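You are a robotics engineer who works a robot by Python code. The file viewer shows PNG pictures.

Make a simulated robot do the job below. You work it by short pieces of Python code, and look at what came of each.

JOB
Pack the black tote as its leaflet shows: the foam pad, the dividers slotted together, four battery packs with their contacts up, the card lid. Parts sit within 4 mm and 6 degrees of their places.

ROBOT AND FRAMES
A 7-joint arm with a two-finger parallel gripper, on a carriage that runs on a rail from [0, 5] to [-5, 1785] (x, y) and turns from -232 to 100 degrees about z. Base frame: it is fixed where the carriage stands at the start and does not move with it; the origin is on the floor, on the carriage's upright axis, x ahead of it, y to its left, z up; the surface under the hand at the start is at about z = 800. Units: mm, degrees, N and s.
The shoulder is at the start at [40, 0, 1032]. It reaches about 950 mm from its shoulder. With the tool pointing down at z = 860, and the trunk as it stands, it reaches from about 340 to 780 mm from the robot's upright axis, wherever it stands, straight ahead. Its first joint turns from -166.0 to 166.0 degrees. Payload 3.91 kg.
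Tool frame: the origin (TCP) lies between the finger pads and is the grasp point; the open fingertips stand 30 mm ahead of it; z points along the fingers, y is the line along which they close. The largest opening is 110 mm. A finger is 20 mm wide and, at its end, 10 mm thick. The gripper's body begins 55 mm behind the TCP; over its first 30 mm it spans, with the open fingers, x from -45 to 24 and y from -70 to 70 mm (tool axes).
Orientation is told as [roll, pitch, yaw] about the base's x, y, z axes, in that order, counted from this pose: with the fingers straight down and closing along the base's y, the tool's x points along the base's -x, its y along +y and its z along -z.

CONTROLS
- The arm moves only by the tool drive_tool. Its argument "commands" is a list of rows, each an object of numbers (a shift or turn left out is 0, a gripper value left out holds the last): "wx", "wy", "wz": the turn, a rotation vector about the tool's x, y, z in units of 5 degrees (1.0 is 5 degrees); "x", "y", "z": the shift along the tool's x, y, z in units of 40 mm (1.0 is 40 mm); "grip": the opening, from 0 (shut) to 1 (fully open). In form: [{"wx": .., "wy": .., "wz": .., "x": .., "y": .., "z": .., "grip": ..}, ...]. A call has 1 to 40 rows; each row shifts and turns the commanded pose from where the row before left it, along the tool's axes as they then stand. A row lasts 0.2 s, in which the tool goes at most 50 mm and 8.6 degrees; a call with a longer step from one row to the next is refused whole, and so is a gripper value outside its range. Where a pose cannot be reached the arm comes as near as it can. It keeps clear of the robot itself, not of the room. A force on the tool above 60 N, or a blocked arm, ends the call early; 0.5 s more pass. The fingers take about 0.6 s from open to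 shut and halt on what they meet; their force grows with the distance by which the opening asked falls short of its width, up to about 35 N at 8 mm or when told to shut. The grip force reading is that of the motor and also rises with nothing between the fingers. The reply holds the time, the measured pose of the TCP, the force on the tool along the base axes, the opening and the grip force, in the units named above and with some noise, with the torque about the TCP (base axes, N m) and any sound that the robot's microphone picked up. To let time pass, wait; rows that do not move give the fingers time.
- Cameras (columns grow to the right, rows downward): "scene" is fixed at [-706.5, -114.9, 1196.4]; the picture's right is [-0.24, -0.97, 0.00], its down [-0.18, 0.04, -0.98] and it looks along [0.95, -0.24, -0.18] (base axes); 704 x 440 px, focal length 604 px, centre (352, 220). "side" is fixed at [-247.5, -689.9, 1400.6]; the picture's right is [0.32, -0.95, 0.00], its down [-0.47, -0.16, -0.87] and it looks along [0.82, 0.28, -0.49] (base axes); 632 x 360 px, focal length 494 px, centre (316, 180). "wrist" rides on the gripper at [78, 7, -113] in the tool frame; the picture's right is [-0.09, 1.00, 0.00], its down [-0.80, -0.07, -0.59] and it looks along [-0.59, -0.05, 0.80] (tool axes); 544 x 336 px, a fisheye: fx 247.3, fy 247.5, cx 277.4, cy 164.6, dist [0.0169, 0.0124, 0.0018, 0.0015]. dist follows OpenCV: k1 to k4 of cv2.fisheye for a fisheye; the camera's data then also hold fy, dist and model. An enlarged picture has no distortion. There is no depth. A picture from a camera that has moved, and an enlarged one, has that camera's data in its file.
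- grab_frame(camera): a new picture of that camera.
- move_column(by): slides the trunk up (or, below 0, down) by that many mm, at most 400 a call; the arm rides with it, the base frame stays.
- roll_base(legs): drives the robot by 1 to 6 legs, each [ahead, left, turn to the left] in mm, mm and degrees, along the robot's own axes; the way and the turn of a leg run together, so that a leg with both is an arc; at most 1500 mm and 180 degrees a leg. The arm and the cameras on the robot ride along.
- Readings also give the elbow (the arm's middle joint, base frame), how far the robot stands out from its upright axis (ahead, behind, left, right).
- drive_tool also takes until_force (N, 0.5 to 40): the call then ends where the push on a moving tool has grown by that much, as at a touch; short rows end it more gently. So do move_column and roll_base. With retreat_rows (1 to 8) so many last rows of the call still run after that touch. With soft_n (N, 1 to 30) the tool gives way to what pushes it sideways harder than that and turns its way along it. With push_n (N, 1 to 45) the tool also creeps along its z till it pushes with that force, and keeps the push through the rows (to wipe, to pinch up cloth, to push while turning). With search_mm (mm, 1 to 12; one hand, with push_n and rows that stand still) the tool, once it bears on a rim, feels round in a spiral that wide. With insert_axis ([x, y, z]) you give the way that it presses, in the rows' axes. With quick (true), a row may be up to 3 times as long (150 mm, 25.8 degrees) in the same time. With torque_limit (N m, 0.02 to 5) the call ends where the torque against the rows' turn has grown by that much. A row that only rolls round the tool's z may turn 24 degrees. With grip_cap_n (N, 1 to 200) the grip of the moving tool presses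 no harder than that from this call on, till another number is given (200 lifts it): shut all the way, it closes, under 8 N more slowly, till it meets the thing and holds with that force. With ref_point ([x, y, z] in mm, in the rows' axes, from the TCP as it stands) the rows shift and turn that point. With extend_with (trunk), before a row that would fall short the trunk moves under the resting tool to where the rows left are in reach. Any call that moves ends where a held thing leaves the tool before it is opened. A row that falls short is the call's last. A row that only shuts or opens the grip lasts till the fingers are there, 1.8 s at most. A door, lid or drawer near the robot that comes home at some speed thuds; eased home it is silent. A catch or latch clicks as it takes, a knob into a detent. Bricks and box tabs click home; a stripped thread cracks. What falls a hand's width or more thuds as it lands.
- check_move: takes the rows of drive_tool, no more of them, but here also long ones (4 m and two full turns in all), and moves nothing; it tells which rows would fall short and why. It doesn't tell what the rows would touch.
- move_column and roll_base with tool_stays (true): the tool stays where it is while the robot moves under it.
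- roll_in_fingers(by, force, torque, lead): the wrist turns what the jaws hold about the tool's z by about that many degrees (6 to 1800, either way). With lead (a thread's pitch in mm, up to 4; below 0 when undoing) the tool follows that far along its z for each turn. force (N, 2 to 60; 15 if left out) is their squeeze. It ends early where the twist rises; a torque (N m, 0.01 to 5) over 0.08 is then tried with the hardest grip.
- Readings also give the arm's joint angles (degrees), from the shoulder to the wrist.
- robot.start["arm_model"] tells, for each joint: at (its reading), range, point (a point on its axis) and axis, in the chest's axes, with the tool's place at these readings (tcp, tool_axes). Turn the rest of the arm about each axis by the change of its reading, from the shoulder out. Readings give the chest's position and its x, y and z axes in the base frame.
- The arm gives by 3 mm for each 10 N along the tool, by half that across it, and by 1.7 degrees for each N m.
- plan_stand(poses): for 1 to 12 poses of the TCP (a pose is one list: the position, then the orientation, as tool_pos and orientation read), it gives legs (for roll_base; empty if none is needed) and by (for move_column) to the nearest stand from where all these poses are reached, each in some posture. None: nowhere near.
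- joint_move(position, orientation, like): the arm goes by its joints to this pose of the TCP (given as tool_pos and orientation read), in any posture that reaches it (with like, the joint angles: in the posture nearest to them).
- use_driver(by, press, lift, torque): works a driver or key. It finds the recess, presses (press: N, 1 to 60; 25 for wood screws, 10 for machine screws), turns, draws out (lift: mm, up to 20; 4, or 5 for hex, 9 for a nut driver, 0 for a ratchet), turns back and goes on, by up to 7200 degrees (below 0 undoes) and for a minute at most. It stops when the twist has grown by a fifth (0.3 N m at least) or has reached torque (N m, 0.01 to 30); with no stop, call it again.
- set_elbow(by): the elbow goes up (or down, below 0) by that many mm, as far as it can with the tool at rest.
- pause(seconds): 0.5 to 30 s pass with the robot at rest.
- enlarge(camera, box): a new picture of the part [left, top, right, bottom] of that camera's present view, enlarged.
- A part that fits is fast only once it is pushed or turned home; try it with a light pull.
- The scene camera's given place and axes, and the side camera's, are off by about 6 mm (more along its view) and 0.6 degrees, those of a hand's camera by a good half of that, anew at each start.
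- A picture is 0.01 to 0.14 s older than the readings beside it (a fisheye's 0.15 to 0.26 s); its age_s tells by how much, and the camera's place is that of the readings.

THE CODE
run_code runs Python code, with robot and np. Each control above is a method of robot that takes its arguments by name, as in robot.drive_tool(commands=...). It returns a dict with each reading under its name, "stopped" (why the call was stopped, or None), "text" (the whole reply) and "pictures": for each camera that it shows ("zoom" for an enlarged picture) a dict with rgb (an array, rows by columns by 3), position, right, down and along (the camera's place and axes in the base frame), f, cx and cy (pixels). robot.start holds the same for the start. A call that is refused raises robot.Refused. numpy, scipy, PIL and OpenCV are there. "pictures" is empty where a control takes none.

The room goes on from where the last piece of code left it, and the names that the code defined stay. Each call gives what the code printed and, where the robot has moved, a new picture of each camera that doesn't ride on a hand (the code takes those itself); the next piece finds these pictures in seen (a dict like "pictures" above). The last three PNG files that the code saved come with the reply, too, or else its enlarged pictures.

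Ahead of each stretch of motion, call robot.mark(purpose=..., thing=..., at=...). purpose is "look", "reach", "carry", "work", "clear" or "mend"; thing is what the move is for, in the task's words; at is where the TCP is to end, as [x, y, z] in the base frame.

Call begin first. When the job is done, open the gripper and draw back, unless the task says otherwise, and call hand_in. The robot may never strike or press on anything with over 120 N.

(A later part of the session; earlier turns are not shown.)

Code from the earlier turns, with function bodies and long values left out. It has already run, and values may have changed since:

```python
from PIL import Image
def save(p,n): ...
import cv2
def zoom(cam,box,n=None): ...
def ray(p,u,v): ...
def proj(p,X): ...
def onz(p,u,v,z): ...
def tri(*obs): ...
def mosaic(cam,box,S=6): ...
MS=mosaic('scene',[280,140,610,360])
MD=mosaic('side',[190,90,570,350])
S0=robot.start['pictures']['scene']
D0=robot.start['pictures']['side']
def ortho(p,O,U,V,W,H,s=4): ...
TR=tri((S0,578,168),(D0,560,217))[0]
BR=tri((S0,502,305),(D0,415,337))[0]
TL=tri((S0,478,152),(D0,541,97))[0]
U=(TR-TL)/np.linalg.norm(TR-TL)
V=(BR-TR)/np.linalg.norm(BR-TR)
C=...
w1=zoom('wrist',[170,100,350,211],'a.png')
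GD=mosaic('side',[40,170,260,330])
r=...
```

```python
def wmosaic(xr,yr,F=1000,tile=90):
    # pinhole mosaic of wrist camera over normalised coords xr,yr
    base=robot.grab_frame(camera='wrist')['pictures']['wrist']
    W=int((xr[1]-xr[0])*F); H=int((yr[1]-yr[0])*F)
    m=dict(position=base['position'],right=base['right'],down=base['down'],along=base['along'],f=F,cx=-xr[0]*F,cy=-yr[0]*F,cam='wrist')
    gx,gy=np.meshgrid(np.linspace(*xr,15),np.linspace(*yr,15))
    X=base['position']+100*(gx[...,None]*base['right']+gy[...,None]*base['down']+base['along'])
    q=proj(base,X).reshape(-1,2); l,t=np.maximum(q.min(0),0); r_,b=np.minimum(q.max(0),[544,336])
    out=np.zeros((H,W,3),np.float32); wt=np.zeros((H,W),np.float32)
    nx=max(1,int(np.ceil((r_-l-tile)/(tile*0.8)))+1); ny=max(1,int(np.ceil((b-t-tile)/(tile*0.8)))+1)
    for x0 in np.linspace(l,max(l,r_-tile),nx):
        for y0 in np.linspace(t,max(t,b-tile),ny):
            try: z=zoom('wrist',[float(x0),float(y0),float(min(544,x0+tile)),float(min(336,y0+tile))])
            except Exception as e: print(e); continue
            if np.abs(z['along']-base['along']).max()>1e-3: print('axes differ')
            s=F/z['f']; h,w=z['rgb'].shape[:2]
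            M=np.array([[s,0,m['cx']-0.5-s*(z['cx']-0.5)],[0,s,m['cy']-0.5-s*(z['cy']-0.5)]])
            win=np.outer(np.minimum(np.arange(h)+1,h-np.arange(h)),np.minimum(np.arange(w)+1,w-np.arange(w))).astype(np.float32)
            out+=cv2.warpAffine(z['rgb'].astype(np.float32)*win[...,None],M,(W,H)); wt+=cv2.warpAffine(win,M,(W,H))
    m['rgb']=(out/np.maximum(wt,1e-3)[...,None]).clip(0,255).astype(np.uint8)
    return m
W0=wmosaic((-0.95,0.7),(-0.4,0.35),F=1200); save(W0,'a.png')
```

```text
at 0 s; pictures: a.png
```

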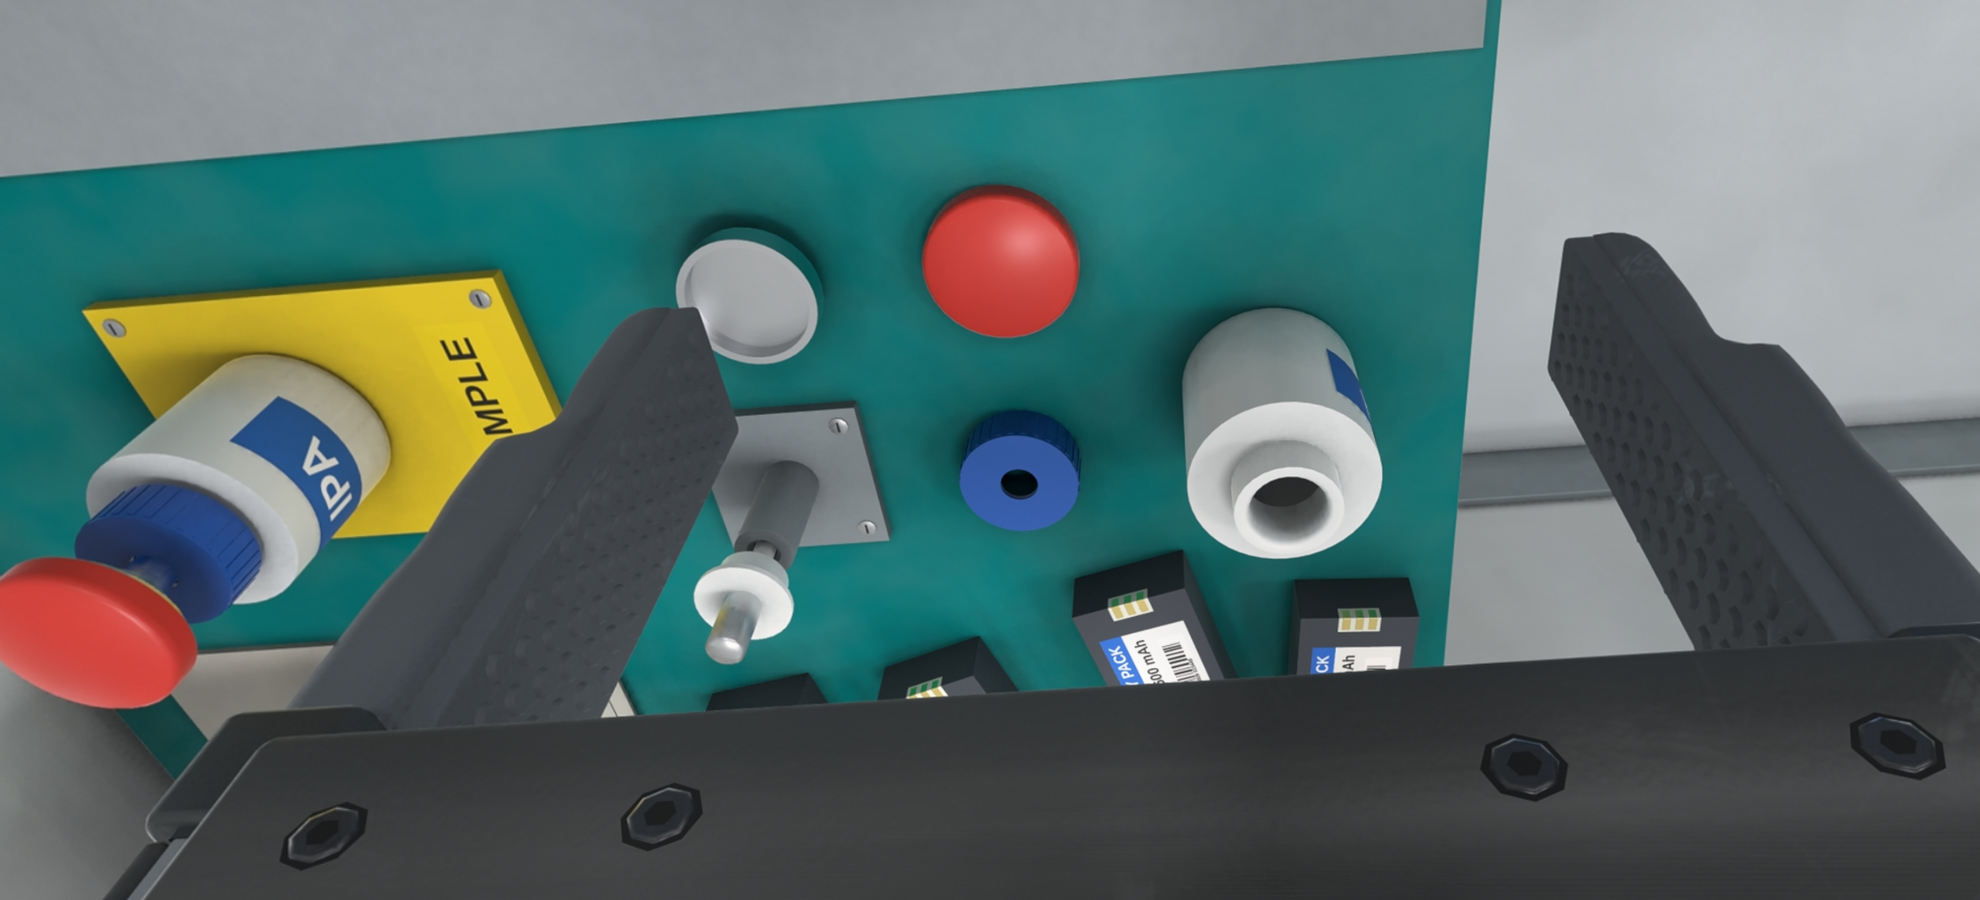

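```python
from scipy.spatial.transform import Rotation as Rot, Slerp
from scipy.optimize import least_squares
R0=np.diag([-1.,1,-1])
def ori2R(o): return Rot.from_euler('xyz',o,degrees=True).as_matrix()@R0
def R2ori(R): return Rot.from_matrix(R@R0.T).as_euler('xyz',degrees=True)
MS['cam']='scene'; MD['cam']='side'; GD['cam']='side'
IM={'MS':MS,'MD':MD,'GD':GD,'W0':W0}
for m in IM.values(): m['pose']=0
POSES={0:(np.array(robot.start['tool_pos'],float),ori2R(robot.start['orientation']))}
OBS={}
def add(im,**kw):
    for k,v in kw.items(): OBS[(im,k)]=v
for k,(a,b) in C.items():
    if k[0] in 'gk' or k.startswith('pad'): continue
    add('MS',**{k:a}); add('MD',**{k:b})
add('MS',T_s1=(756,139),T_s2=(845,135),T_s3=(1057,129),T_s4=(1142,126),screw2=(1088,1124),y1=(1522,1160),y2=(1910,1119),b1_nl=(331,1023),b1_bnl=(333,1094),screw3=(1167,1056))
add('GD',T_s1=(405,380),T_s2=(513,405),T_s3=(785,467),T_s4=(902,494))
add('MD',b2_nl=(463,1265),b2_bnl=(466,1326),b1_bnr=(355,1243),screw3=(1018,1529))
add('W0',T_s1=(1898,744),T_s2=(1524,766),T_s3=(661,816),T_s4=(323,835),screw2=(838,426),screw1=(867,528),y1=(480,299),y2=(114,328),blue=(1019,484),b1_nl=(1419,617),b1_bnl=(1409,578),b1_nr=(1301,618),b1_bnr=(1295,580),b2_nl=(1184,587),b2_nr=(1073,615),b2_bnl=(1182,551),b2_bnr=(1075,579))
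def crops(items,n='a.png',h=16,s=5,cols=10):
    T=[]
    for im,k,(u,v) in items:
        M=np.array([[s,0,h*s-0.5-s*(u-0.5)],[0,s,h*s-0.5-s*(v-0.5)]],float)
        c=cv2.warpAffine(IM[im]['rgb'],M,(2*h*s,2*h*s),flags=cv2.INTER_CUBIC).astype(float)
        c=(c/255)**0.6; lo,hi=np.percentile(c,1),np.percentile(c,99); c=((c-lo)/(hi-lo+1e-6)*255).clip(0,255).astype(np.uint8).copy()
        m=h*s
        for a,b in(((m-14,m),(m-4,m)),((m+4,m),(m+14,m)),((m,m-14),(m,m-4)),((m,m+4),(m,m+14))): cv2.line(c,a,b,(255,0,0),1)
        cv2.putText(c,f'{im} {k}',(2,12),0,0.42,(255,255,0),1); c[:,-1]=255; c[-1]=255
        T.append(c)
    while len(T)%cols: T.append(T[0]*0)
    Image.fromarray(np.vstack([np.hstack(T[i:i+cols]) for i in range(0,len(T),cols)])).save(n)
crops([(im,k,v) for (im,k),v in OBS.items()],cols=11)
```

```text
at 0 s; pictures: a.png
```

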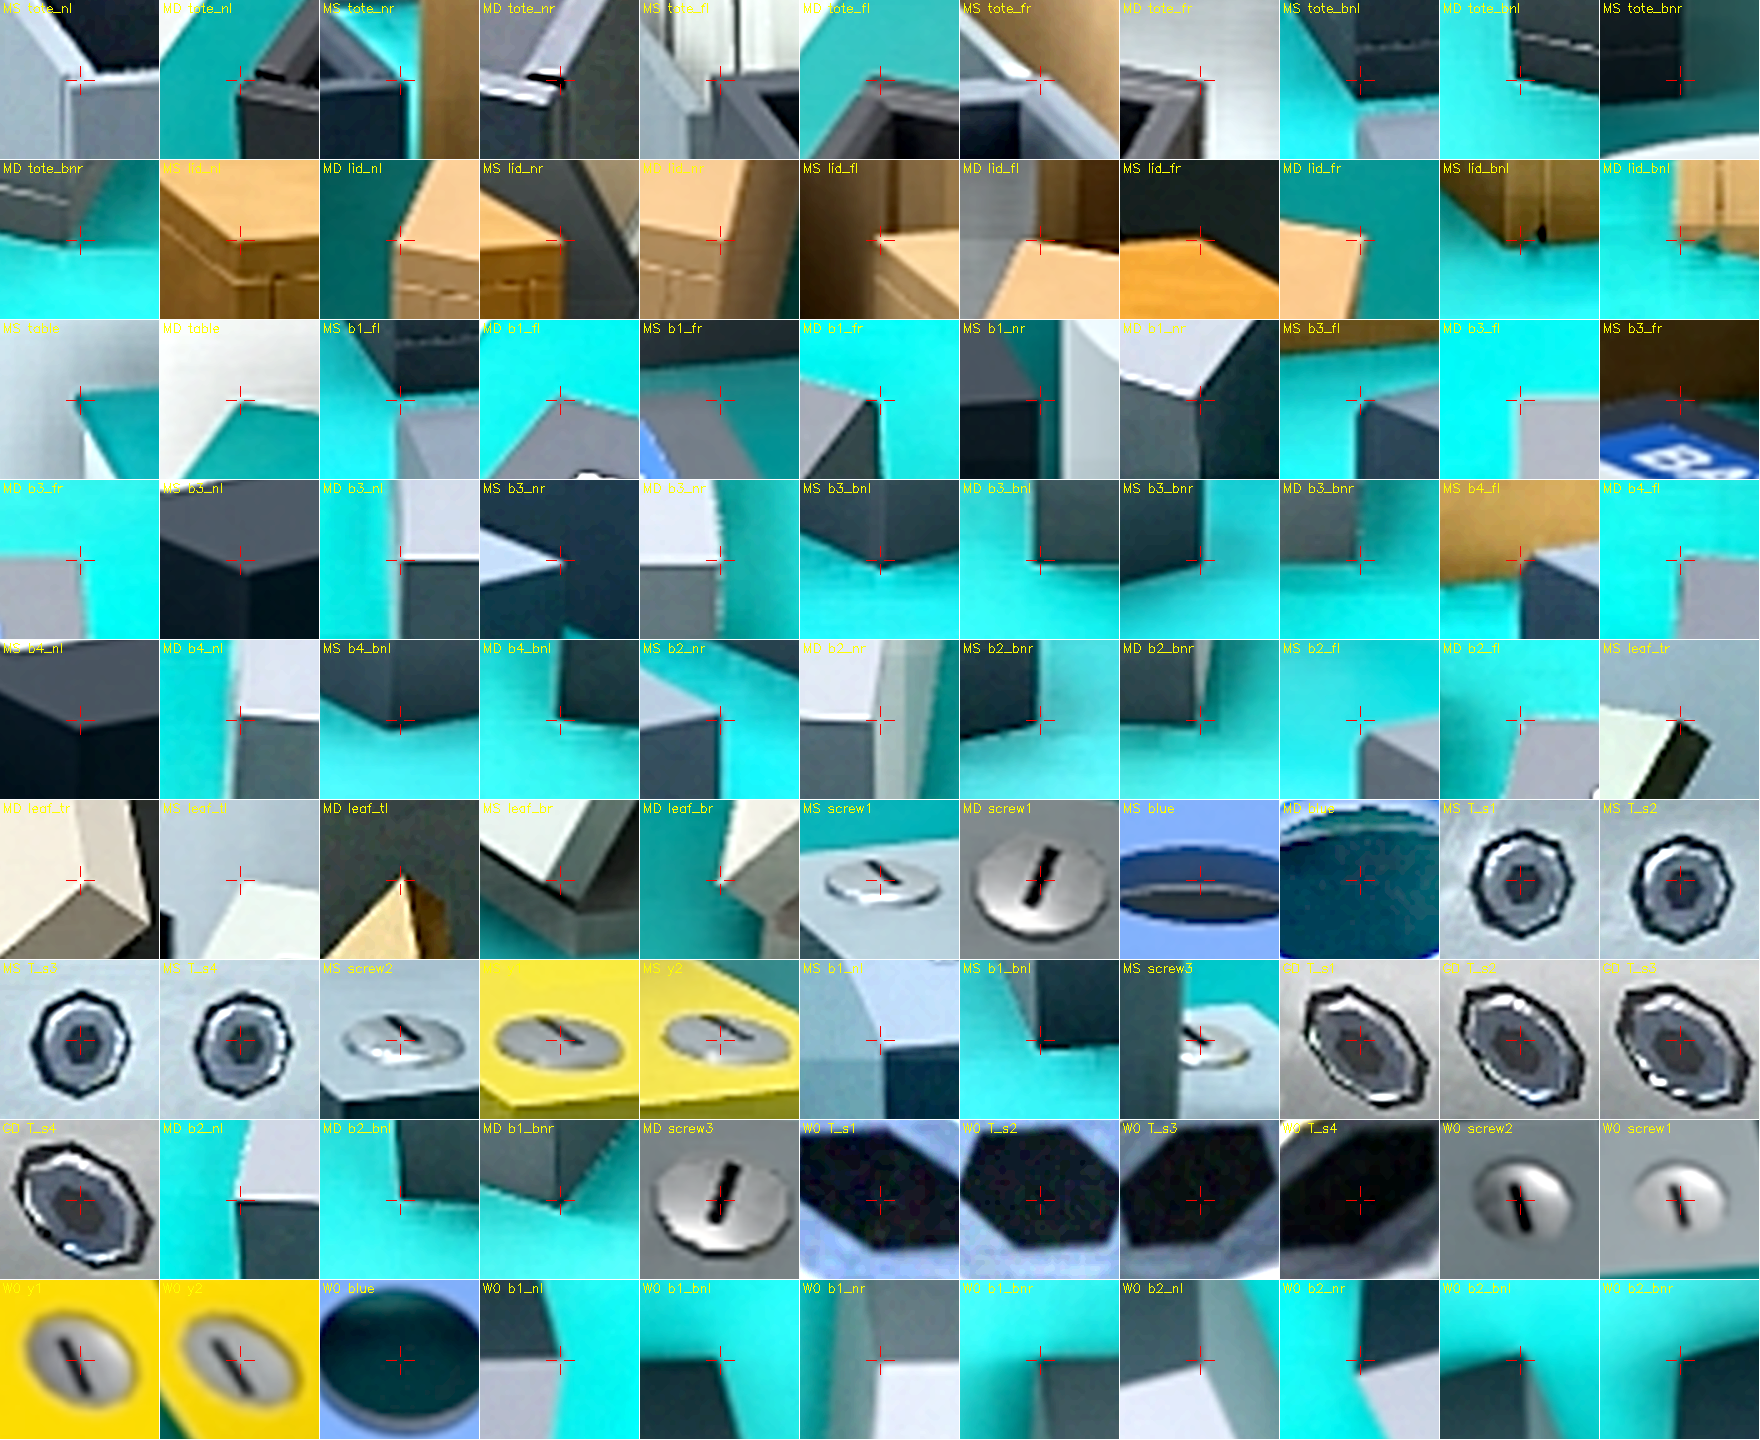

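```python
add('MS',tote_nl=(291,805.5),tote_nr=(564.5,785.5),tote_fl=(215,706.5),tote_bnl=(293,939.5),tote_bnr=(564.5,917.5),b1_fr=(432,934.5),b3_nl=(854,959),b3_bnl=(853.5,1028),b3_bnr=(961,1003),b4_bnl=(1055,993),b2_bnr=(755,1070),screw1=(1025.5,1068.5),screw2=(1088.5,1121.5),y1=(1522,1158),y2=(1911,1116),screw3=(1165.5,1054.5),T_s1=(756,140),T_s2=(845.5,136.5),T_s3=(1057,130),T_s4=(1142.5,127),lid_bnl=(654,890.5),b1_nl=(331.5,1024.5),b1_bnl=(333,1095.5))
add('MD',tote_nl=(479.5,799),tote_nr=(765.5,855),tote_bnr=(764,978),lid_fl=(986,660.5),b1_bnr=(355,1245),leaf_tr=(2221.5,743.5))
add('GD',T_s1=(406,381),T_s2=(513,406),T_s3=(786,468),T_s4=(902.5,495.5),T_fpn=(522,749),T_fpf=(586,681),T_fmn=(1066,894))
add('MS',T_fpn=(691,548),T_fmn=(1146,521),T_fmf=(1111,503))
add('W0',T_fpn=(1565,240),T_fpf=(1548,372),T_fmn=(696,308),T_fmf=(738,430))
del OBS[('MS','b3_fr')],OBS[('MD','b3_fr')]
LEVEL={'tab':['tote_bnl','tote_bnr','lid_bnl','table','b3_bnl','b3_bnr','b4_bnl','b2_bnr','b2_bnl','b1_bnl','b1_bnr'],
'tote':['tote_nl','tote_nr','tote_fl','tote_fr'],'lid':['lid_nl','lid_nr','lid_fl','lid_fr'],
'bat':['b1_fl','b1_fr','b1_nr','b1_nl','b3_fl','b3_nl','b3_nr','b4_fl','b4_nl','b2_nr','b2_nl','b2_fl'],'leaf':['leaf_tr','leaf_tl'],'scr':['screw1','screw2','screw3'],'ys':['y1','y2']}
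CAL={'scene':np.zeros(6),'side':np.zeros(6),'wrist':np.zeros(6)}; PN={}; PTS={}
def fix(p,cal=None,pn=None):
    d=(cal or CAL)[p['cam']]
    A=np.stack([p['right'],p['down'],p['along']],1); u,_,vt=np.linalg.svd(A); A=u@vt
    pos=np.array(p['position'])+A@d[:3]; A=A@Rot.from_rotvec(np.radians(d[3:])).as_matrix()
    e=(PN if pn is None else pn).get(p.get('pose'))
    if p['cam']=='wrist' and e is not None:
        c=POSES[p['pose']][0]; Q=Rot.from_rotvec(np.radians(e[3:])).as_matrix(); pos=c+e[:3]+Q@(pos-c); A=Q@A
    q=dict(p); q.update(position=pos,right=A[:,0],down=A[:,1],along=A[:,2]); return q
def bundle(verbose=True,sp=0.4,sr=0.08):
    names=sorted({k for _,k in OBS}); names=[k for k in names if sum(1 for (_,j) in OBS if j==k)>=2]
    for k in names:
        if k not in PTS:
            ob=[(im,v) for (im,j),v in OBS.items() if j==k]
            if k.startswith('T_'):
                L=[]
                for im,v in ob:
                    p=fix(IM[im]); t,R=POSES[p['pose']]; p.update(position=R.T@(p['position']-t),right=R.T@p['right'],down=R.T@p['down'],along=R.T@p['along']); L.append((p,*v))
                PTS[k]=tri(*L)[0]
            else: PTS[k]=tri(*[(fix(IM[im]),*v) for im,v in ob])[0]
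    ps=sorted({IM[im]['pose'] for im,_ in OBS}); ims=sorted({im for im,_ in OBS})
    x0=np.concatenate([CAL[c] for c in CAL]+[PN.get(i,np.zeros(6)) for i in ps]+[PTS[k] for k in names])
    byim={im:[k for (i,k) in OBS if i==im and k in names] for im in ims}
    def un(x):
        cal={c:x[6*i:6*i+6] for i,c in enumerate(CAL)}; pn={j:x[18+6*i:24+6*i] for i,j in enumerate(ps)}
        P=dict(zip(names,x[18+6*len(ps):].reshape(-1,3))); return cal,pn,P
    def f(x,rep=False):
        cal,pn,P=un(x); r=[]
        for im in ims:
            if not byim[im]: continue
            p=fix(IM[im],cal,pn); t,R=POSES[p['pose']]; e=pn[p['pose']]; R=Rot.from_rotvec(np.radians(e[3:])).as_matrix()@R; t=t+e[:3]
            X=np.array([t+R@P[k] if k.startswith('T_') else P[k] for k in byim[im]])
            d=proj(p,X)-np.array([OBS[(im,k)] for k in byim[im]])
            if rep: print(im,'rms',np.sqrt((d**2).mean()).round(2),[(k,x.round(1)) for k,x in zip(byim[im],d) if np.abs(x).max()>2.5])
            w=np.array([0.4 if k.startswith('T_f') else 1 for k in byim[im]])
            r.append((d*w[:,None]).ravel())
        for c in ('scene','side'): r.append(cal[c]/[4,4,7,.4,.4,.4])
        r.append(cal['wrist']/[2,2,3,.25,.25,.25])
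        for j in ps: r.append(pn[j]/([sp]*3+[sr]*3))
        for g in LEVEL.values():
            z=np.array([P[k][2] for k in g if k in P]); r.append((z-z.mean())/0.2)
        s=[P['T_s%d'%i] for i in (1,2,3,4)]
        r.append(np.array([s[0][1]+s[3][1],s[1][1]+s[2][1],s[0][0]-s[3][0],s[0][2]-s[3][2],s[1][0]-s[2][0],s[1][2]-s[2][2],s[0][0]-s[1][0],s[0][2]-s[1][2]])/0.3)
        r.append(np.array([P['T_fpn'][0]+P['T_fpf'][0],P['T_fmn'][0]+P['T_fmf'][0],P['T_fpn'][1]+P['T_fmn'][1],P['T_fpn'][1]-P['T_fmn'][1]-110]+[P[k][2]-30 for k in('T_fpn','T_fpf','T_fmn','T_fmf')])/1.0)
        return np.concatenate(r)
    so=least_squares(f,x0,loss='soft_l1',f_scale=1.5,x_scale='jac')
    cal,pn,P=un(so.x); CAL.update(cal); PN.update(pn); PTS.update(P); f(so.x,True)
    sd=un(np.sqrt(np.diag(np.linalg.inv(so.jac.T@so.jac))))
    for c in CAL: print(c,CAL[c],'+-',sd[0][c])
    for j in ps: print('pose',j,pn[j])
    if verbose:
        for k in names: print(k,P[k],sd[2][k].round(1))
    print({n:round(np.mean([P[k][2] for k in g if k in P]),2) for n,g in LEVEL.items()})
bundle()
```

```text
GD rms 0.44 []
MD rms 0.42 []
MS rms 0.65 []
W0 rms 0.59 []
scene [ 0.29  3.96  8.16 -0.36 -0.18  0.32] +- [2.2  1.11 5.98 0.06 0.15 0.07]
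side [ 5.39  3.8  -0.37 -0.11  0.08 -0.05] +- [1.71 1.37 3.72 0.1  0.14 0.1 ]
wrist [ 0.93 -1.52  1.12  0.21  0.11  0.03] +- [0.22 0.56 1.2  0.13 0.11 0.11]
pose 0 [-0.01  0.05  0.06 -0.01  0.01 -0.01]
T_fmf [ -9.52 -56.07  29.64] [0.6 0.6 0.7]
T_fmn [  9.76 -55.97  29.78] [0.5 0.5 0.7]
T_fpf [-9.83 55.86 29.96] [0.6 0.7 0.8]
T_fpn [ 9.52 55.7  29.91] [0.5 0.5 0.7]
T_s1 [ 23.48  45.97 -64.28] [0.6 0.4 0.8]
T_s2 [ 23.52  25.21 -64.34] [0.6 0.2 0.8]
T_s3 [ 23.48 -25.21 -64.34] [0.6 0.2 0.8]
T_s4 [ 23.56 -45.94 -64.36] [0.6 0.4 0.8]
b1_bnl [ 322.13 -337.72  800.64] [2.2 1.1 1.8]
b1_bnr [ 319.16 -382.34  800.62] [2.2 1.  1.9]
b1_fl [ 401.35 -342.75  823.39] [2.8 1.2 1.7]
b1_fr [ 398.79 -388.08  823.28] [2.8 1.1 1.7]
b1_nl [ 322.08 -337.69  823.28] [2.2 1.1 1.7]
b1_nr [ 319.   -382.6   823.26] [2.2 0.9 1.7]
b2_bnl [ 300.08 -425.5   800.66] [2.1 0.9 1.9]
b2_bnr [ 311.69 -468.9   800.58] [2.1 0.9 1.9]
b2_fl [ 377.16 -404.9   823.38] [2.6 1.  1.7]
b2_nl [ 299.74 -425.64  823.31] [2.  0.8 1.7]
b2_nr [ 311.32 -468.82  823.16] [2.1 0.9 1.7]
b3_bnl [ 339.12 -511.59  800.59] [2.3 1.1 1.8]
b3_bnr [ 353.51 -554.    800.57] [2.5 1.3 1.9]
b3_fl [ 414.41 -485.26  823.26] [2.9 1.1 1.7]
b3_nl [ 338.71 -511.24  823.36] [2.3 1.1 1.7]
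b3_nr [ 353.67 -553.67  823.35] [2.4 1.3 1.7]
b4_bnl [ 353.33 -586.76  800.68] [2.5 1.5 1.9]
b4_fl [ 431.51 -570.2   823.2 ] [3.1 1.5 1.7]
b4_nl [ 353.06 -586.58  823.39] [2.5 1.4 1.7]
blue [ 251.58 -480.93  817.03] [1.7 0.8 1.7]
leaf_br [ 317.57 -664.77  806.75] [2.3 1.9 1.9]
leaf_tl [ 741.78 -812.65 1066.49] [6.2 3.3 1. ]
leaf_tr [ 318.5  -814.74 1066.42] [2.3 2.8 1. ]
lid_bnl [ 494.61 -493.69  800.66] [3.6 1.3 1.9]
lid_fl [ 599.68 -491.89  853.75] [4.4 1.5 1.6]
lid_fr [ 601.9  -641.23  853.76] [4.5 2.1 1.6]
lid_nl [ 494.35 -493.65  853.75] [3.5 1.3 1.6]
lid_nr [ 496.29 -642.68  853.76] [3.6 1.9 1.6]
screw1 [ 274.67 -542.97  806.73] [1.9 1.1 1.8]
screw2 [ 228.41 -542.95  806.76] [1.6 1.1 1.8]
screw3 [ 274.48 -588.96  806.77] [1.9 1.4 1.8]
table [ 833.89 -320.16  800.59] [6.5 2.2 1.9]
tote_bnl [ 472.66 -357.14  800.63] [3.4 1.3 1.9]
tote_bnr [ 472.84 -454.09  800.64] [3.4 1.2 1.9]
tote_fl [ 613.76 -357.18  848.43] [4.5 1.6 1.6]
tote_fr [ 614.02 -453.22  848.47] [4.5 1.5 1.6]
tote_nl [ 472.98 -356.85  848.53] [3.3 1.3 1.6]
tote_nr [ 473.71 -454.19  848.48] [3.3 1.2 1.6]
y1 [ 168.54 -648.08  807.72] [1.3 1.7 1.8]
y2 [ 168.76 -774.07  807.75] [1.5 2.6 1.8]
{'tab': np.float64(800.62), 'tote': np.float64(848.48), 'lid': np.float64(853.76), 'bat': np.float64(823.3), 'leaf': np.float64(1066.45), 'scr': np.float64(806.75), 'ys': np.float64(807.73)}
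at 0 s; pictures: none, as the robot has not moved
```

```python
for k,(a,b) in C.items():
    if k[0] in 'gk' or k.startswith('pad'): print(k,*tri((fix(MS),*a),(fix(MD),*b)))
def gridview(p,O,U,V,W,H,s=6,step=10,gamma=0.7,lab=None):
    im=ortho(p,O,U,V,W,H,s); im=(255*(im/255.)**gamma).astype(np.uint8).copy(); ov=im.copy()
    u0=np.dot(O,U); v0=np.dot(O,V); su=np.sign(np.sum(U)); sv=np.sign(np.sum(V))
    for a in np.arange(np.ceil(u0/step)*step,u0+W,step):
        x=int(round((a-u0)*s)); cv2.line(ov,(x,0),(x,im.shape[0]),(255,255,0),1)
    for a in np.arange(np.ceil(v0/step)*step,v0+H,step):
        y=int(round((a-v0)*s)); cv2.line(ov,(0,y),(im.shape[1],y),(255,255,0),1)
    im=cv2.addWeighted(ov,0.3,im,0.7,0)
    for a in np.arange(np.ceil(u0/step)*step,u0+W,step): cv2.putText(im,'%d'%(a*su),(int((a-u0)*s)+1,12),0,0.4,(255,0,0),1)
    for a in np.arange(np.ceil(v0/step)*step,v0+H,step): cv2.putText(im,'%d'%(a*sv),(0,int((a-v0)*s)-1),0,0.4,(255,0,0),1)
    return im
Image.fromarray(cv2.resize(MD['rgb'][360:730,670:1420],None,fx=2.5,fy=2.5,interpolation=cv2.INTER_CUBIC)).save('a.png')
Image.fromarray(cv2.resize((255*(MS['rgb'][480:860,100:780]/255.)**0.6).astype(np.uint8),None,fx=2.8,fy=2.8,interpolation=cv2.INTER_CUBIC)).save('b.png')
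```

```text
g1n [ 677.47 -375.29  864.38] [0.74, 0.74]
g1f [ 767.18 -375.06  864.03] [0.19, 0.19]
g2n [ 678.77 -410.12  864.75] [0.3, 0.3]
g2f [ 767.09 -409.89  864.04] [0.19, 0.19]
g3n [ 680.41 -445.08  864.63] [0.12, 0.12]
g3f [ 767.56 -445.45  863.98] [0.14, 0.14]
k1n [ 661.53 -480.36  865.47] [0.67, 0.67]
k1f [ 787.91 -480.13  864.32] [0.17, 0.17]
k2n [ 661.64 -515.5   865.5 ] [0.89, 0.89]
k2f [ 788.42 -515.08  864.04] [0.24, 0.24]
k3n [ 663.14 -550.75  865.1 ] [0.93, 0.93]
k3f [ 788.36 -550.29  864.27] [0.23, 0.23]
pad_n [ 666.29 -585.27  893.5 ] [0.03, 0.03]
at 0 s; pictures: a.png, b.png
```

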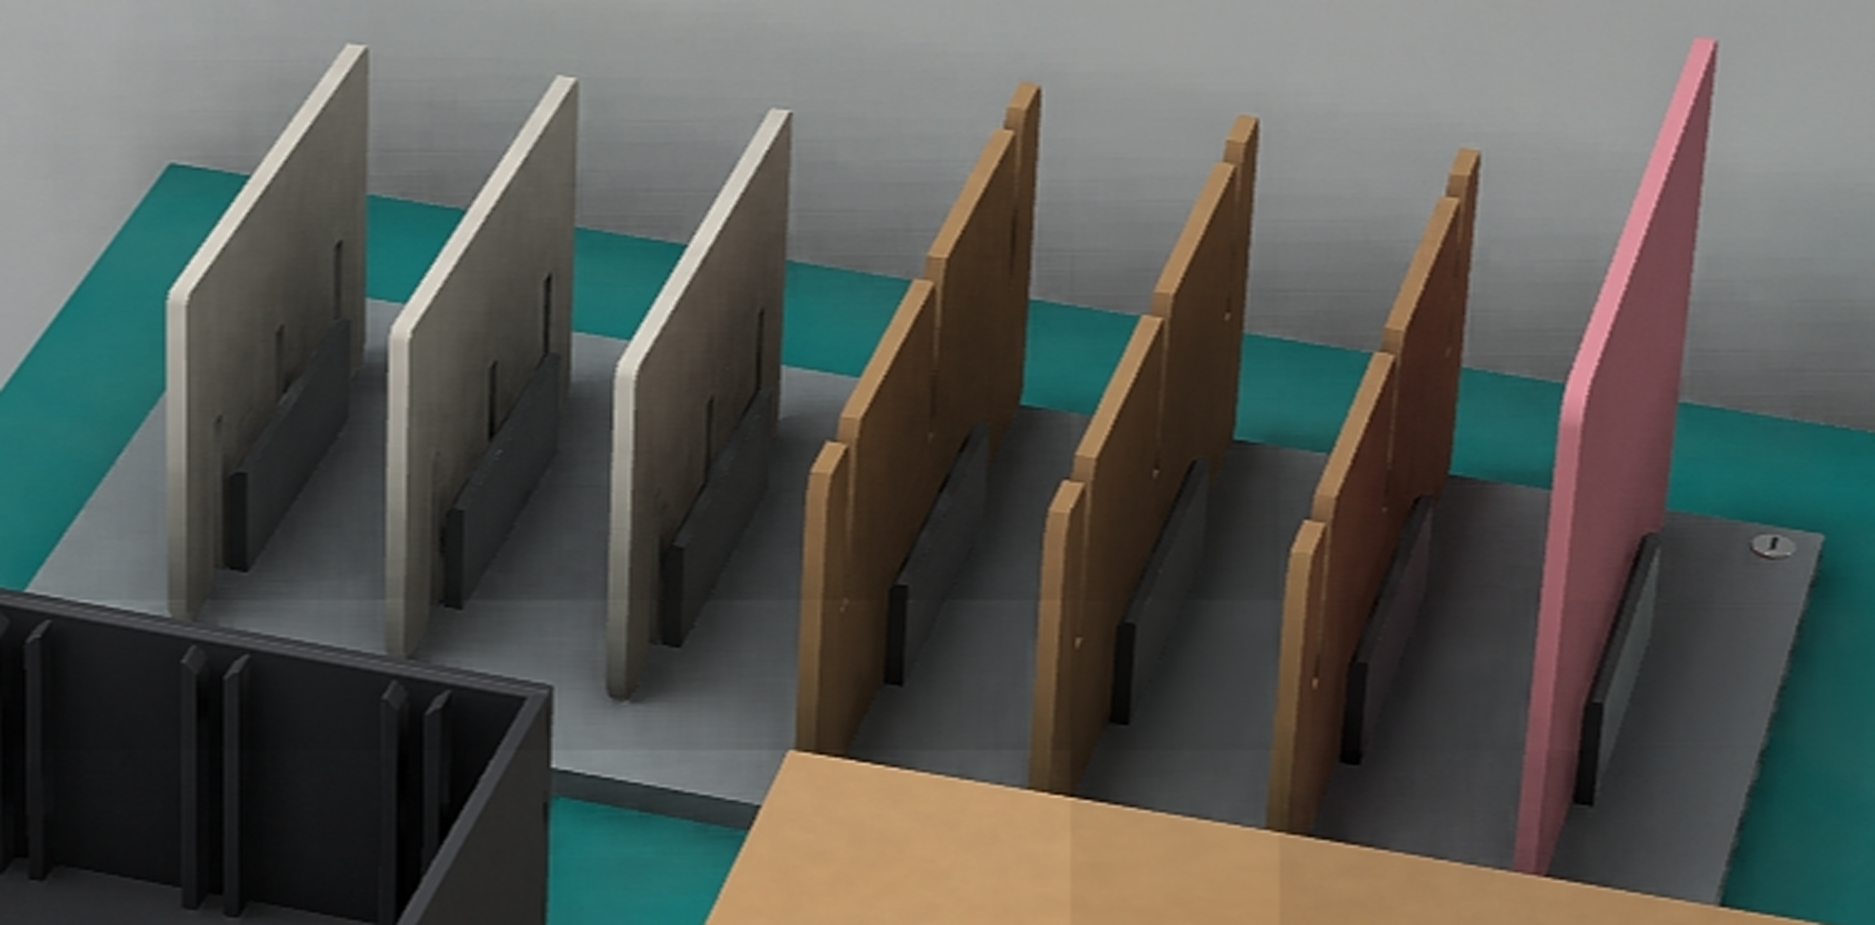

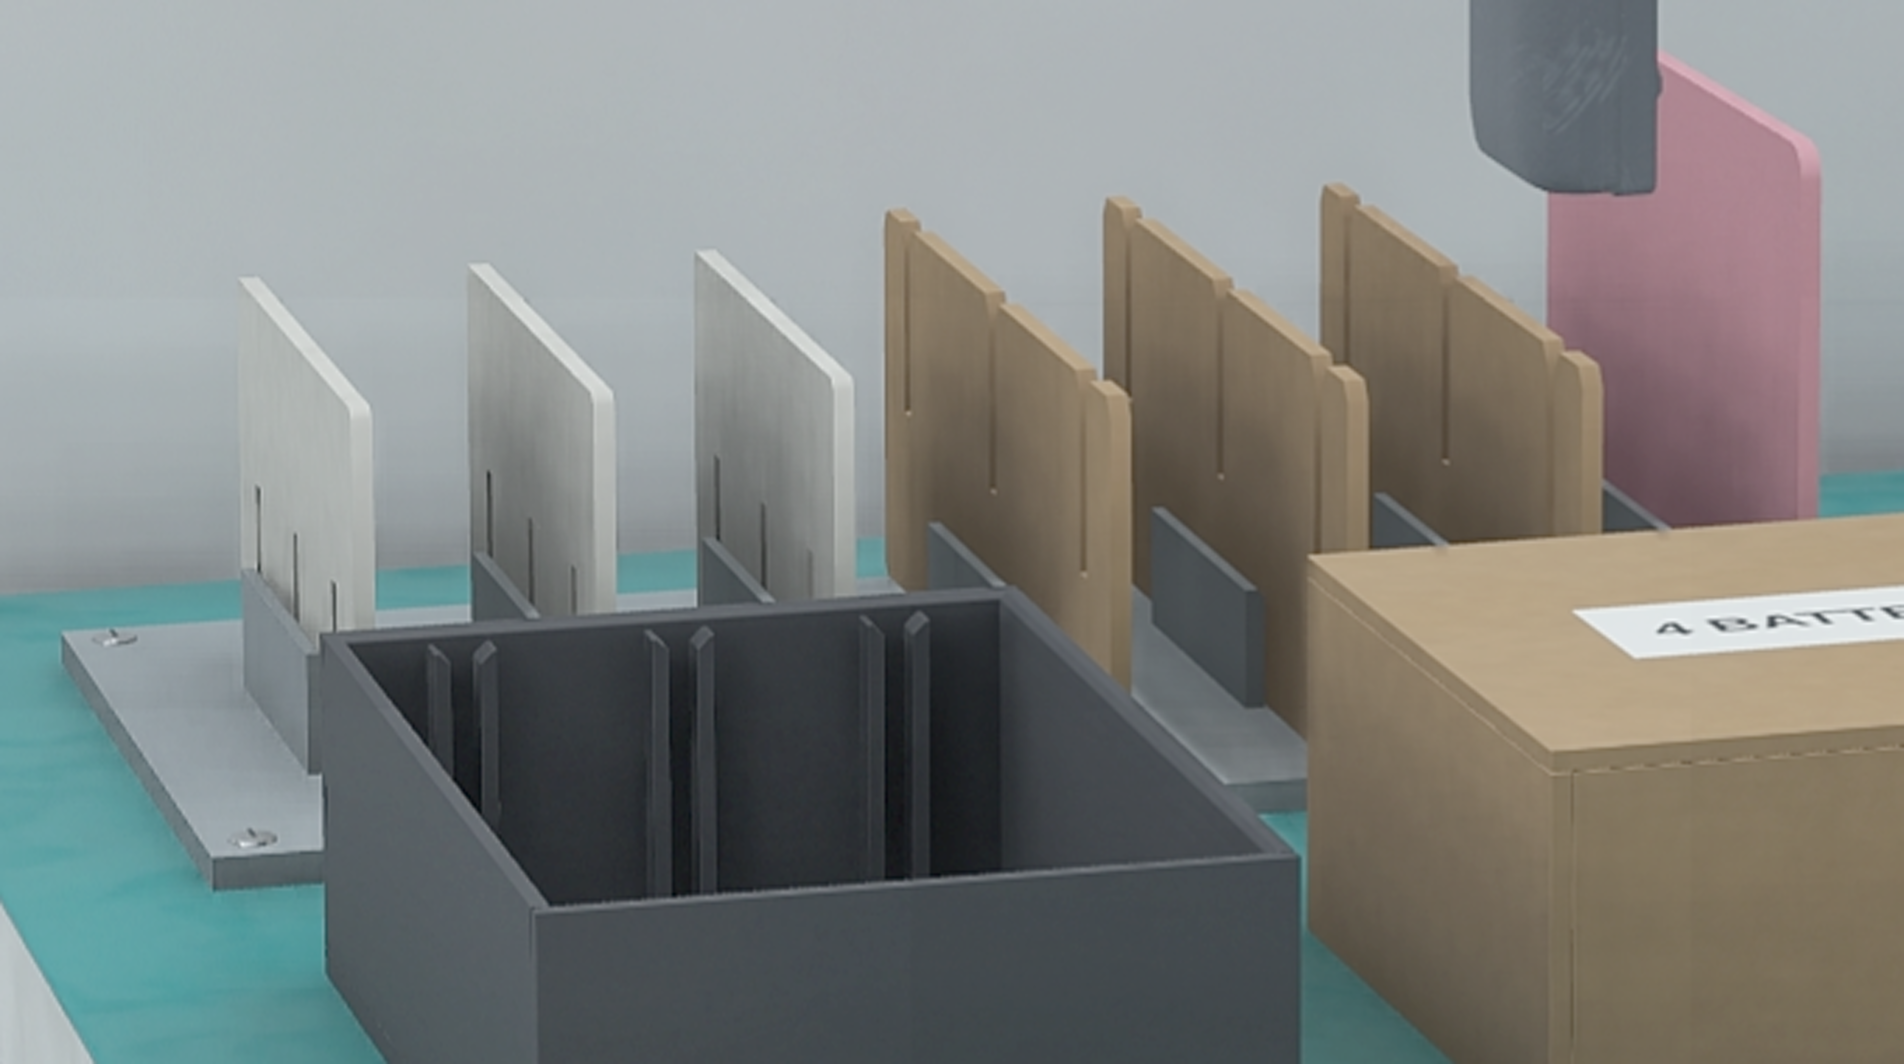

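```python
AM=robot.start['arm_model']; AT=np.array(AM['at']); RNG=np.array(AM['range']); AP=np.array(AM['point']); AX=np.array(AM['axis']); AX/=np.linalg.norm(AX,axis=1)[:,None]
def fk(q,chest=(1,0,1031.6),head=0,allp=False):
    R=Rot.from_euler('z',head,degrees=True).as_matrix(); t=np.array(chest,float); P=[]
    for i in range(7):
        P.append(R@AP[i]+t)
        Q=Rot.from_rotvec(AX[i]*np.radians(q[i]-AT[i])).as_matrix()
        t=t+R@(AP[i]-Q@AP[i]); R=R@Q
    T=R@np.array(AM['tcp'])+t; RR=R@np.array(AM['tool_axes']).T
    return (T,RR,np.array(P)) if allp else (T,RR)
def ik(t,R,q0,**kw):
    def f(q):
        T,RR=fk(q,**kw); return np.concatenate([T-t,200*Rot.from_matrix(RR@R.T).as_rotvec(),0.003*(q-q0)])
    s=least_squares(f,np.clip(q0,RNG[:,0]+.1,RNG[:,1]-.1),bounds=(RNG[:,0],RNG[:,1])); return s.x,np.linalg.norm(s.fun[:6])
def Rz(a): return Rot.from_euler('z',a,degrees=True).as_matrix()
def Ry(a): return Rot.from_euler('y',a,degrees=True).as_matrix()
def Rx(a): return Rot.from_euler('x',a,degrees=True).as_matrix()
for q4 in (2,10,20,25,30,40,60):
    q=AT.copy(); q[3]=q4; P=fk(q,allp=True)[2]; print(q4,np.linalg.norm(P[5]-P[1]))
print(fk(np.zeros(7),allp=True))
for name,tip,tilts in (('pad',(685,-585,875),(40,50,60,70,80)),('k3',(725,-550,850),(40,50,60,70)),('k3n',(700,-550,850),(40,50,60)),('k2',(725,-515,850),(35,40,50,60)),('k1',(725,-480,850),(25,30,40,50)),('g3',(710,-445,852),(10,15,20,25,30)),('g1',(710,-375,852),(0,5,10,15,20))):
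    for t in tilts:
        R=Ry(-t)@R0; p=np.array(tip)-30*R[:,2]
        r=robot.plan_stand(poses=[list(p)+list(R2ori(R))]); w=p-205*R[:,2]
        print(name,t,p,'wrist',w,np.hypot(w[0],w[1]).round(),r['text'].replace('\n',' | '))
```

```text
2 741.1460170955502
10 743.7175862874132
20 741.840611748711
25 738.7838795348584
30 734.3218618312762
40 721.2186860288954
60 678.7007574925368
(array([  41.06,   -0.02, 1976.54]), array([[ 1.,  0.,  0.],
       [-0.,  1., -0.],
       [-0.,  0.,  1.]]), array([[  41.  ,    0.  ,  871.6 ],
       [  41.  ,    0.  , 1031.6 ],
       [  41.03,   -0.02, 1145.62],
       [  78.83,   -0.05, 1411.55],
       [  40.99,   -0.01, 1526.69],
       [  41.02,    0.  , 1771.54],
       [  41.07,    0.  , 1841.54]]))
pad 40 [ 665.72 -585.    897.98] wrist [ 533.94 -585.   1055.02] 792.0 legs: None | by: None
pad 50 [ 662.02 -585.    894.28] wrist [ 504.98 -585.   1026.06] 773.0 legs: None | by: None
pad 60 [ 659.02 -585.    890.  ] wrist [ 481.48 -585.    992.5 ] 758.0 legs: None | by: None
pad 70 [ 656.81 -585.    885.26] wrist [ 464.17 -585.    955.37] 747.0 legs: None | by: None
pad 80 [ 655.46 -585.    880.21] wrist [ 453.57 -585.    915.81] 740.0 legs: [[0.0, 0.0, -30.0]] | by: -100.0
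k3 40 [ 705.72 -550.    872.98] wrist [ 573.94 -550.   1030.02] 795.0 legs: None | by: None
k3 50 [ 702.02 -550.    869.28] wrist [ 544.98 -550.   1001.06] 774.0 legs: None | by: None
k3 60 [ 699.02 -550.    865.  ] wrist [ 521.48 -550.    967.5 ] 758.0 legs: None | by: None
k3 70 [ 696.81 -550.    860.26] wrist [ 504.17 -550.    930.37] 746.0 legs: None | by: None
k3n 40 [ 680.72 -550.    872.98] wrist [ 548.94 -550.   1030.02] 777.0 legs: None | by: None
k3n 50 [ 677.02 -550.    869.28] wrist [ 519.98 -550.   1001.06] 757.0 legs: None | by: None
k3n 60 [ 674.02 -550.    865.  ] wrist [ 496.48 -550.    967.5 ] 741.0 legs: [[0.0, 0.0, -30.0]] | by: 0.0
k2 35 [ 707.79 -515.    874.57] wrist [ 590.21 -515.   1042.5 ] 783.0 legs: None | by: None
k2 40 [ 705.72 -515.    872.98] wrist [ 573.94 -515.   1030.02] 771.0 legs: None | by: None
k2 50 [ 702.02 -515.    869.28] wrist [ 544.98 -515.   1001.06] 750.0 legs: None | by: None
k2 60 [ 699.02 -515.    865.  ] wrist [ 521.48 -515.    967.5 ] 733.0 legs: [] | by: -100.0
k1 25 [ 712.32 -480.    877.19] wrist [ 625.68 -480.   1062.98] 789.0 legs: None | by: None
k1 30 [ 710.   -480.    875.98] wrist [ 607.5  -480.   1053.52] 774.0 legs: None | by: None
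k1 40 [ 705.72 -480.    872.98] wrist [ 573.94 -480.   1030.02] 748.0 legs: None | by: None
k1 50 [ 702.02 -480.    869.28] wrist [ 544.98 -480.   1001.06] 726.0 legs: [] | by: 0.0
g3 10 [ 704.79 -445.    881.54] wrist [ 669.19 -445.   1083.43] 804.0 legs: None | by: None
g3 15 [ 702.24 -445.    880.98] wrist [ 649.18 -445.   1078.99] 787.0 legs: None | by: None
g3 20 [ 699.74 -445.    880.19] wrist [ 629.63 -445.   1072.83] 771.0 legs: None | by: None
g3 25 [ 697.32 -445.    879.19] wrist [ 610.68 -445.   1064.98] 756.0 legs: None | by: None
g3 30 [ 695.   -445.    877.98] wrist [ 592.5  -445.   1055.52] 741.0 legs: [[0.0, 0.0, -15.0]] | by: 0.0
g1 0 [ 710. -375.  882.] wrist [ 710. -375. 1087.] 803.0 legs: None | by: None
g1 5 [ 707.39 -375.    881.89] wrist [ 689.52 -375.   1086.11] 785.0 legs: None | by: None
g1 10 [ 704.79 -375.    881.54] wrist [ 669.19 -375.   1083.43] 767.0 legs: None | by: None
g1 15 [ 702.24 -375.    880.98] wrist [ 649.18 -375.   1078.99] 750.0 legs: None | by: None
g1 20 [ 699.74 -375.    880.19] wrist [ 629.63 -375.   1072.83] 733.0 legs: [] | by: 0.0
at 0 s; pictures: scene, side
```

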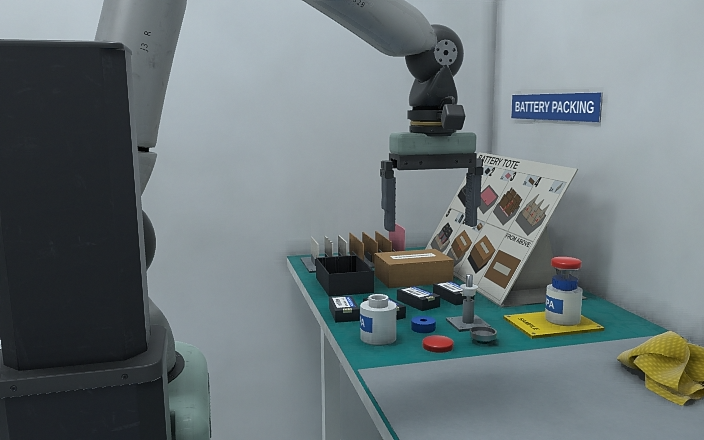

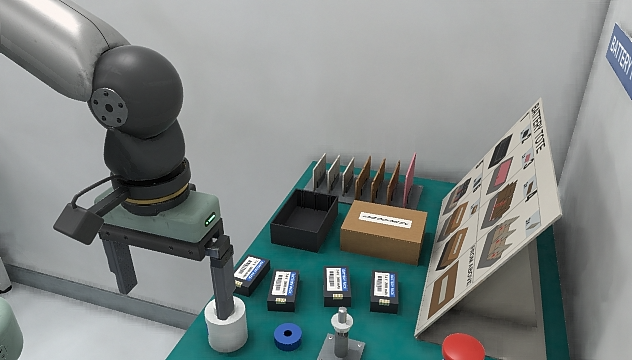

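```python
def row(t0,Ra,t1,Rb,g=None):
    d=Ra.T@(np.array(t1)-t0)/40; w=np.degrees(Rot.from_matrix(Ra.T@Rb).as_rotvec())/5
    r=dict(x=float(d[0]),y=float(d[1]),z=float(d[2]),wx=float(w[0]),wy=float(w[1]),wz=float(w[2]))
    if g is not None: r['grip']=float(np.clip(g,0,1))
    return r
t0,Rs=POSES[0]
for tilt in (70,60,55,50,45,40):
    R=Ry(-tilt)@R0; p=np.array((685,-585,875))-30*R[:,2]
    r=robot.check_move(commands=[row(t0,Rs,p+[-150,60,100],R),row(p+[-150,60,100],R,p,R)])
    print(tilt,np.linalg.norm(p-205*R[:,2]-[41,0,1031.6]).round(),r['text'].replace('\n',' | '))
print(r.keys())
```

```text
70 726.0 every row is in reach
60 733.0 every row is in reach
55 739.0 every row is in reach
50 747.0 would fall short: row 2 (row 2: the arm is stretched; short by 4.0 mm and 0.0 degrees; no clear posture reaches the last pose from here; it does with the tool turned by [-19.0, 0.0, -23.0] degrees about the base axes; with extend_with the robot looks for a place from which the rows are in reach)
45 755.0 would fall short: row 2 (row 2: the arm is stretched; short by 16.0 mm and 0.0 degrees; no clear posture reaches the last pose from here; it does with the tool turned by [-15.0, -21.0, -15.0] degrees about the base axes; with extend_with the robot looks for a place from which the rows are in reach)
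40 765.0 would fall short: row 2 (row 2: the arm is stretched; short by 30.0 mm and 0.0 degrees; no clear posture reaches the last pose from here; it does with the tool turned by [-16.0, -21.0, -14.0] degrees about the base axes; with extend_with the robot looks for a place from which the rows are in reach)
dict_keys(['stopped', 'text', 'would fall short', 'pictures'])
at 0 s; pictures: scene, side
```

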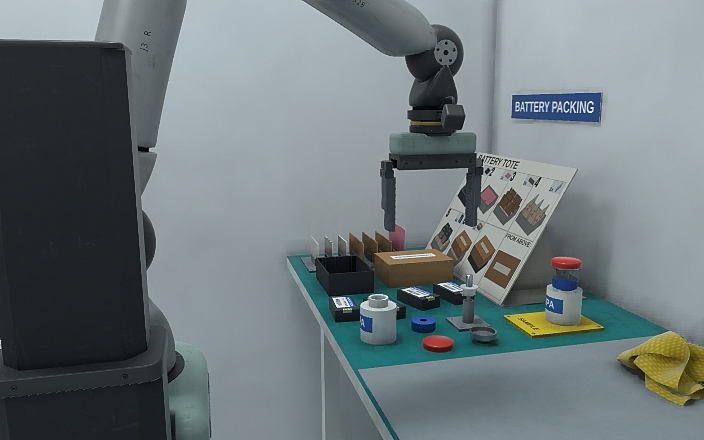

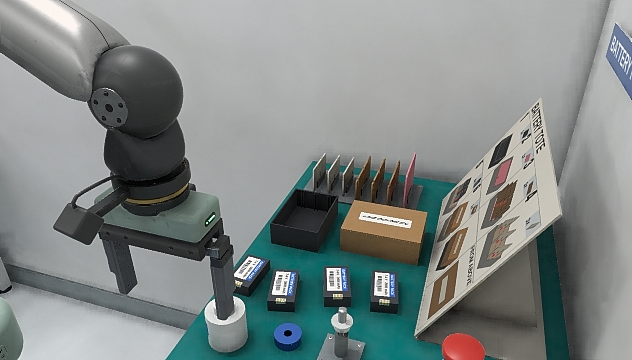

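```python
RB=Rz(180)@R0   # camera on the far side
def tiltx(t): return Ry(-t)@RB
def tcp(tip,R): return np.array(tip,float)-30*R[:,2]
Rpad=tiltx(60)
Rlay=Ry(45)@Rx(-90)@Rpad
print(Rlay)
Rbp=Rx(-45)@Rz(-90)@R0
print(Rbp)
seq=[((270,-430,1040),Ry(-18)@Rz(-90)@R0),((490,-450,1000),tiltx(40)),(tcp((640,-585,888),Rpad),Rpad),(tcp((678,-585,866),Rpad),Rpad),(tcp((670,-585,940),Rpad),Rpad),
(tcp((528,-388,930),Rlay),Rlay),(tcp((528,-388,879),Rlay),Rlay),(tcp((490,-388,862),Rlay),Rlay),(tcp((490,-388,920),Rlay),Rlay),
(tcp((700,-550,856),tiltx(50)),tiltx(50)),(tcp((518,-435,856),tiltx(50)),tiltx(50)),(tcp((700,-480,856),tiltx(32)),tiltx(32)),(tcp((518,-375,856),tiltx(32)),tiltx(32)),
(tcp((710,-375,852),tiltx(12)),tiltx(12)),(tcp((595,-420,852),Rz(90)@tiltx(12)),Rz(90)@tiltx(12)),
(tcp((335,-360,812),tiltx(45)),tiltx(45)),(tcp((570,-420,880),Rbp),Rbp),(tcp((370,-605,812),Rz(12)@tiltx(45)),Rz(12)@tiltx(45)),(tcp((517,-390,880),Rbp),Rbp)]
def simq(seq,q,t,R,show=True):
    for p,Rn in seq:
        p=np.array(p,float); sl=Slerp([0,1],Rot.from_matrix([R,Rn])); e=0
        for s in np.linspace(0,1,13)[1:]:
            q,er=ik(t+(p-t)*s,sl(s).as_matrix(),q); e=max(e,er)
        t,R=p,Rn
        if show: print(p.round(),q.round(),round(e,1),'elbow',fk(q,allp=True)[2][3].round())
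    return q
simq(seq,AT.copy(),*POSES[0])
def chk(seq,t,R):
    rows=[]
    for p,Rn in seq: rows.append(row(t,R,p,Rn)); t,R=np.array(p,float),Rn
    return robot.check_move(commands=rows)['text']
print(chk(seq[:15],*POSES[0]))
```

```text
[[ 0.35  0.71  0.61]
 [ 0.87 -0.   -0.5 ]
 [-0.35  0.71 -0.61]]
[[-0.    1.    0.  ]
 [ 0.71  0.   -0.71]
 [-0.71 -0.   -0.71]]
[ 270. -430. 1040.] [ 54.  15. -18. 106.  26.  56.   5.] 0.0 elbow [ 111. -116. 1388.]
[ 490. -450. 1000.] [ 43.  33. -17.  93.  62.  48.  84.] 0.0 elbow [ 209. -169. 1330.]
[ 614. -585.  903.] [53. 69. -6. 48. 78. 51. 78.] 0.0 elbow [ 257. -298. 1133.]
[ 652. -585.  881.] [51. 77. -8. 34. 76. 51. 86.] 0.0 elbow [ 275. -299. 1078.]
[ 644. -585.  955.] [ 51.  70. -10.  38.  75.  53.  90.] 0.0 elbow [ 269. -290. 1129.]
[ 510. -373.  948.] [  3.  34. -43. 119. 143.  25. -65.] 0.0 elbow [ 277.  -38. 1329.]
[ 510. -373.  897.] [  3.  43. -44. 120. 150.  32. -67.] 0.0 elbow [ 317.  -39. 1293.]
[ 472. -373.  880.] [  4.  44. -45. 125. 151.  39. -70.] 0.0 elbow [ 320.  -45. 1288.]
[ 472. -373.  938.] [  3.  34. -46. 125. 144.  31. -68.] 0.0 elbow [ 273.  -39. 1332.]
[ 677. -550.  875.] [ 42.  77. -25.  34.  79.  53.  98.] 0.0 elbow [ 311. -265. 1084.]
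[ 495. -435.  875.] [ 42.  45. -19. 101.  96.  50.  49.] 0.0 elbow [ 254. -205. 1274.]
[ 684. -480.  881.] [ 31.  71. -35.  41.  65.  58. 113.] 0.0 elbow [ 348. -207. 1124.]
[ 502. -375.  881.] [ 25.  41. -29. 104.  77.  41.  74.] 0.0 elbow [ 282. -131. 1298.]
[ 704. -375.  881.] [ 19.  73. -44.  36.  51.  71. 134.] 0.0 elbow [ 383. -146. 1117.]
[ 595. -426.  881.] [ 31.  71. -33.  36.  39.  87.  39.] 0.0 elbow [ 348. -208. 1124.]
[ 314. -360.  833.] [ 45.  40. -29. 129. 100.  59.  24.] 0.0 elbow [ 219. -204. 1301.]
[ 570. -399.  901.] [-13.  69. -67.  88.  33.  32.  47.] 0.0 elbow [ 399.   45. 1157.]
[ 349. -609.  833.] [ 60.  67. -30.  66.  78.  76.  55.] 0.0 elbow [ 205. -323. 1153.]
[ 517. -369.  901.] [-19.  65. -68. 102.  37.  25.  41.] 0.0 elbow [ 382.   83. 1182.]
every row is in reach
at 0 s; pictures: scene, side
```

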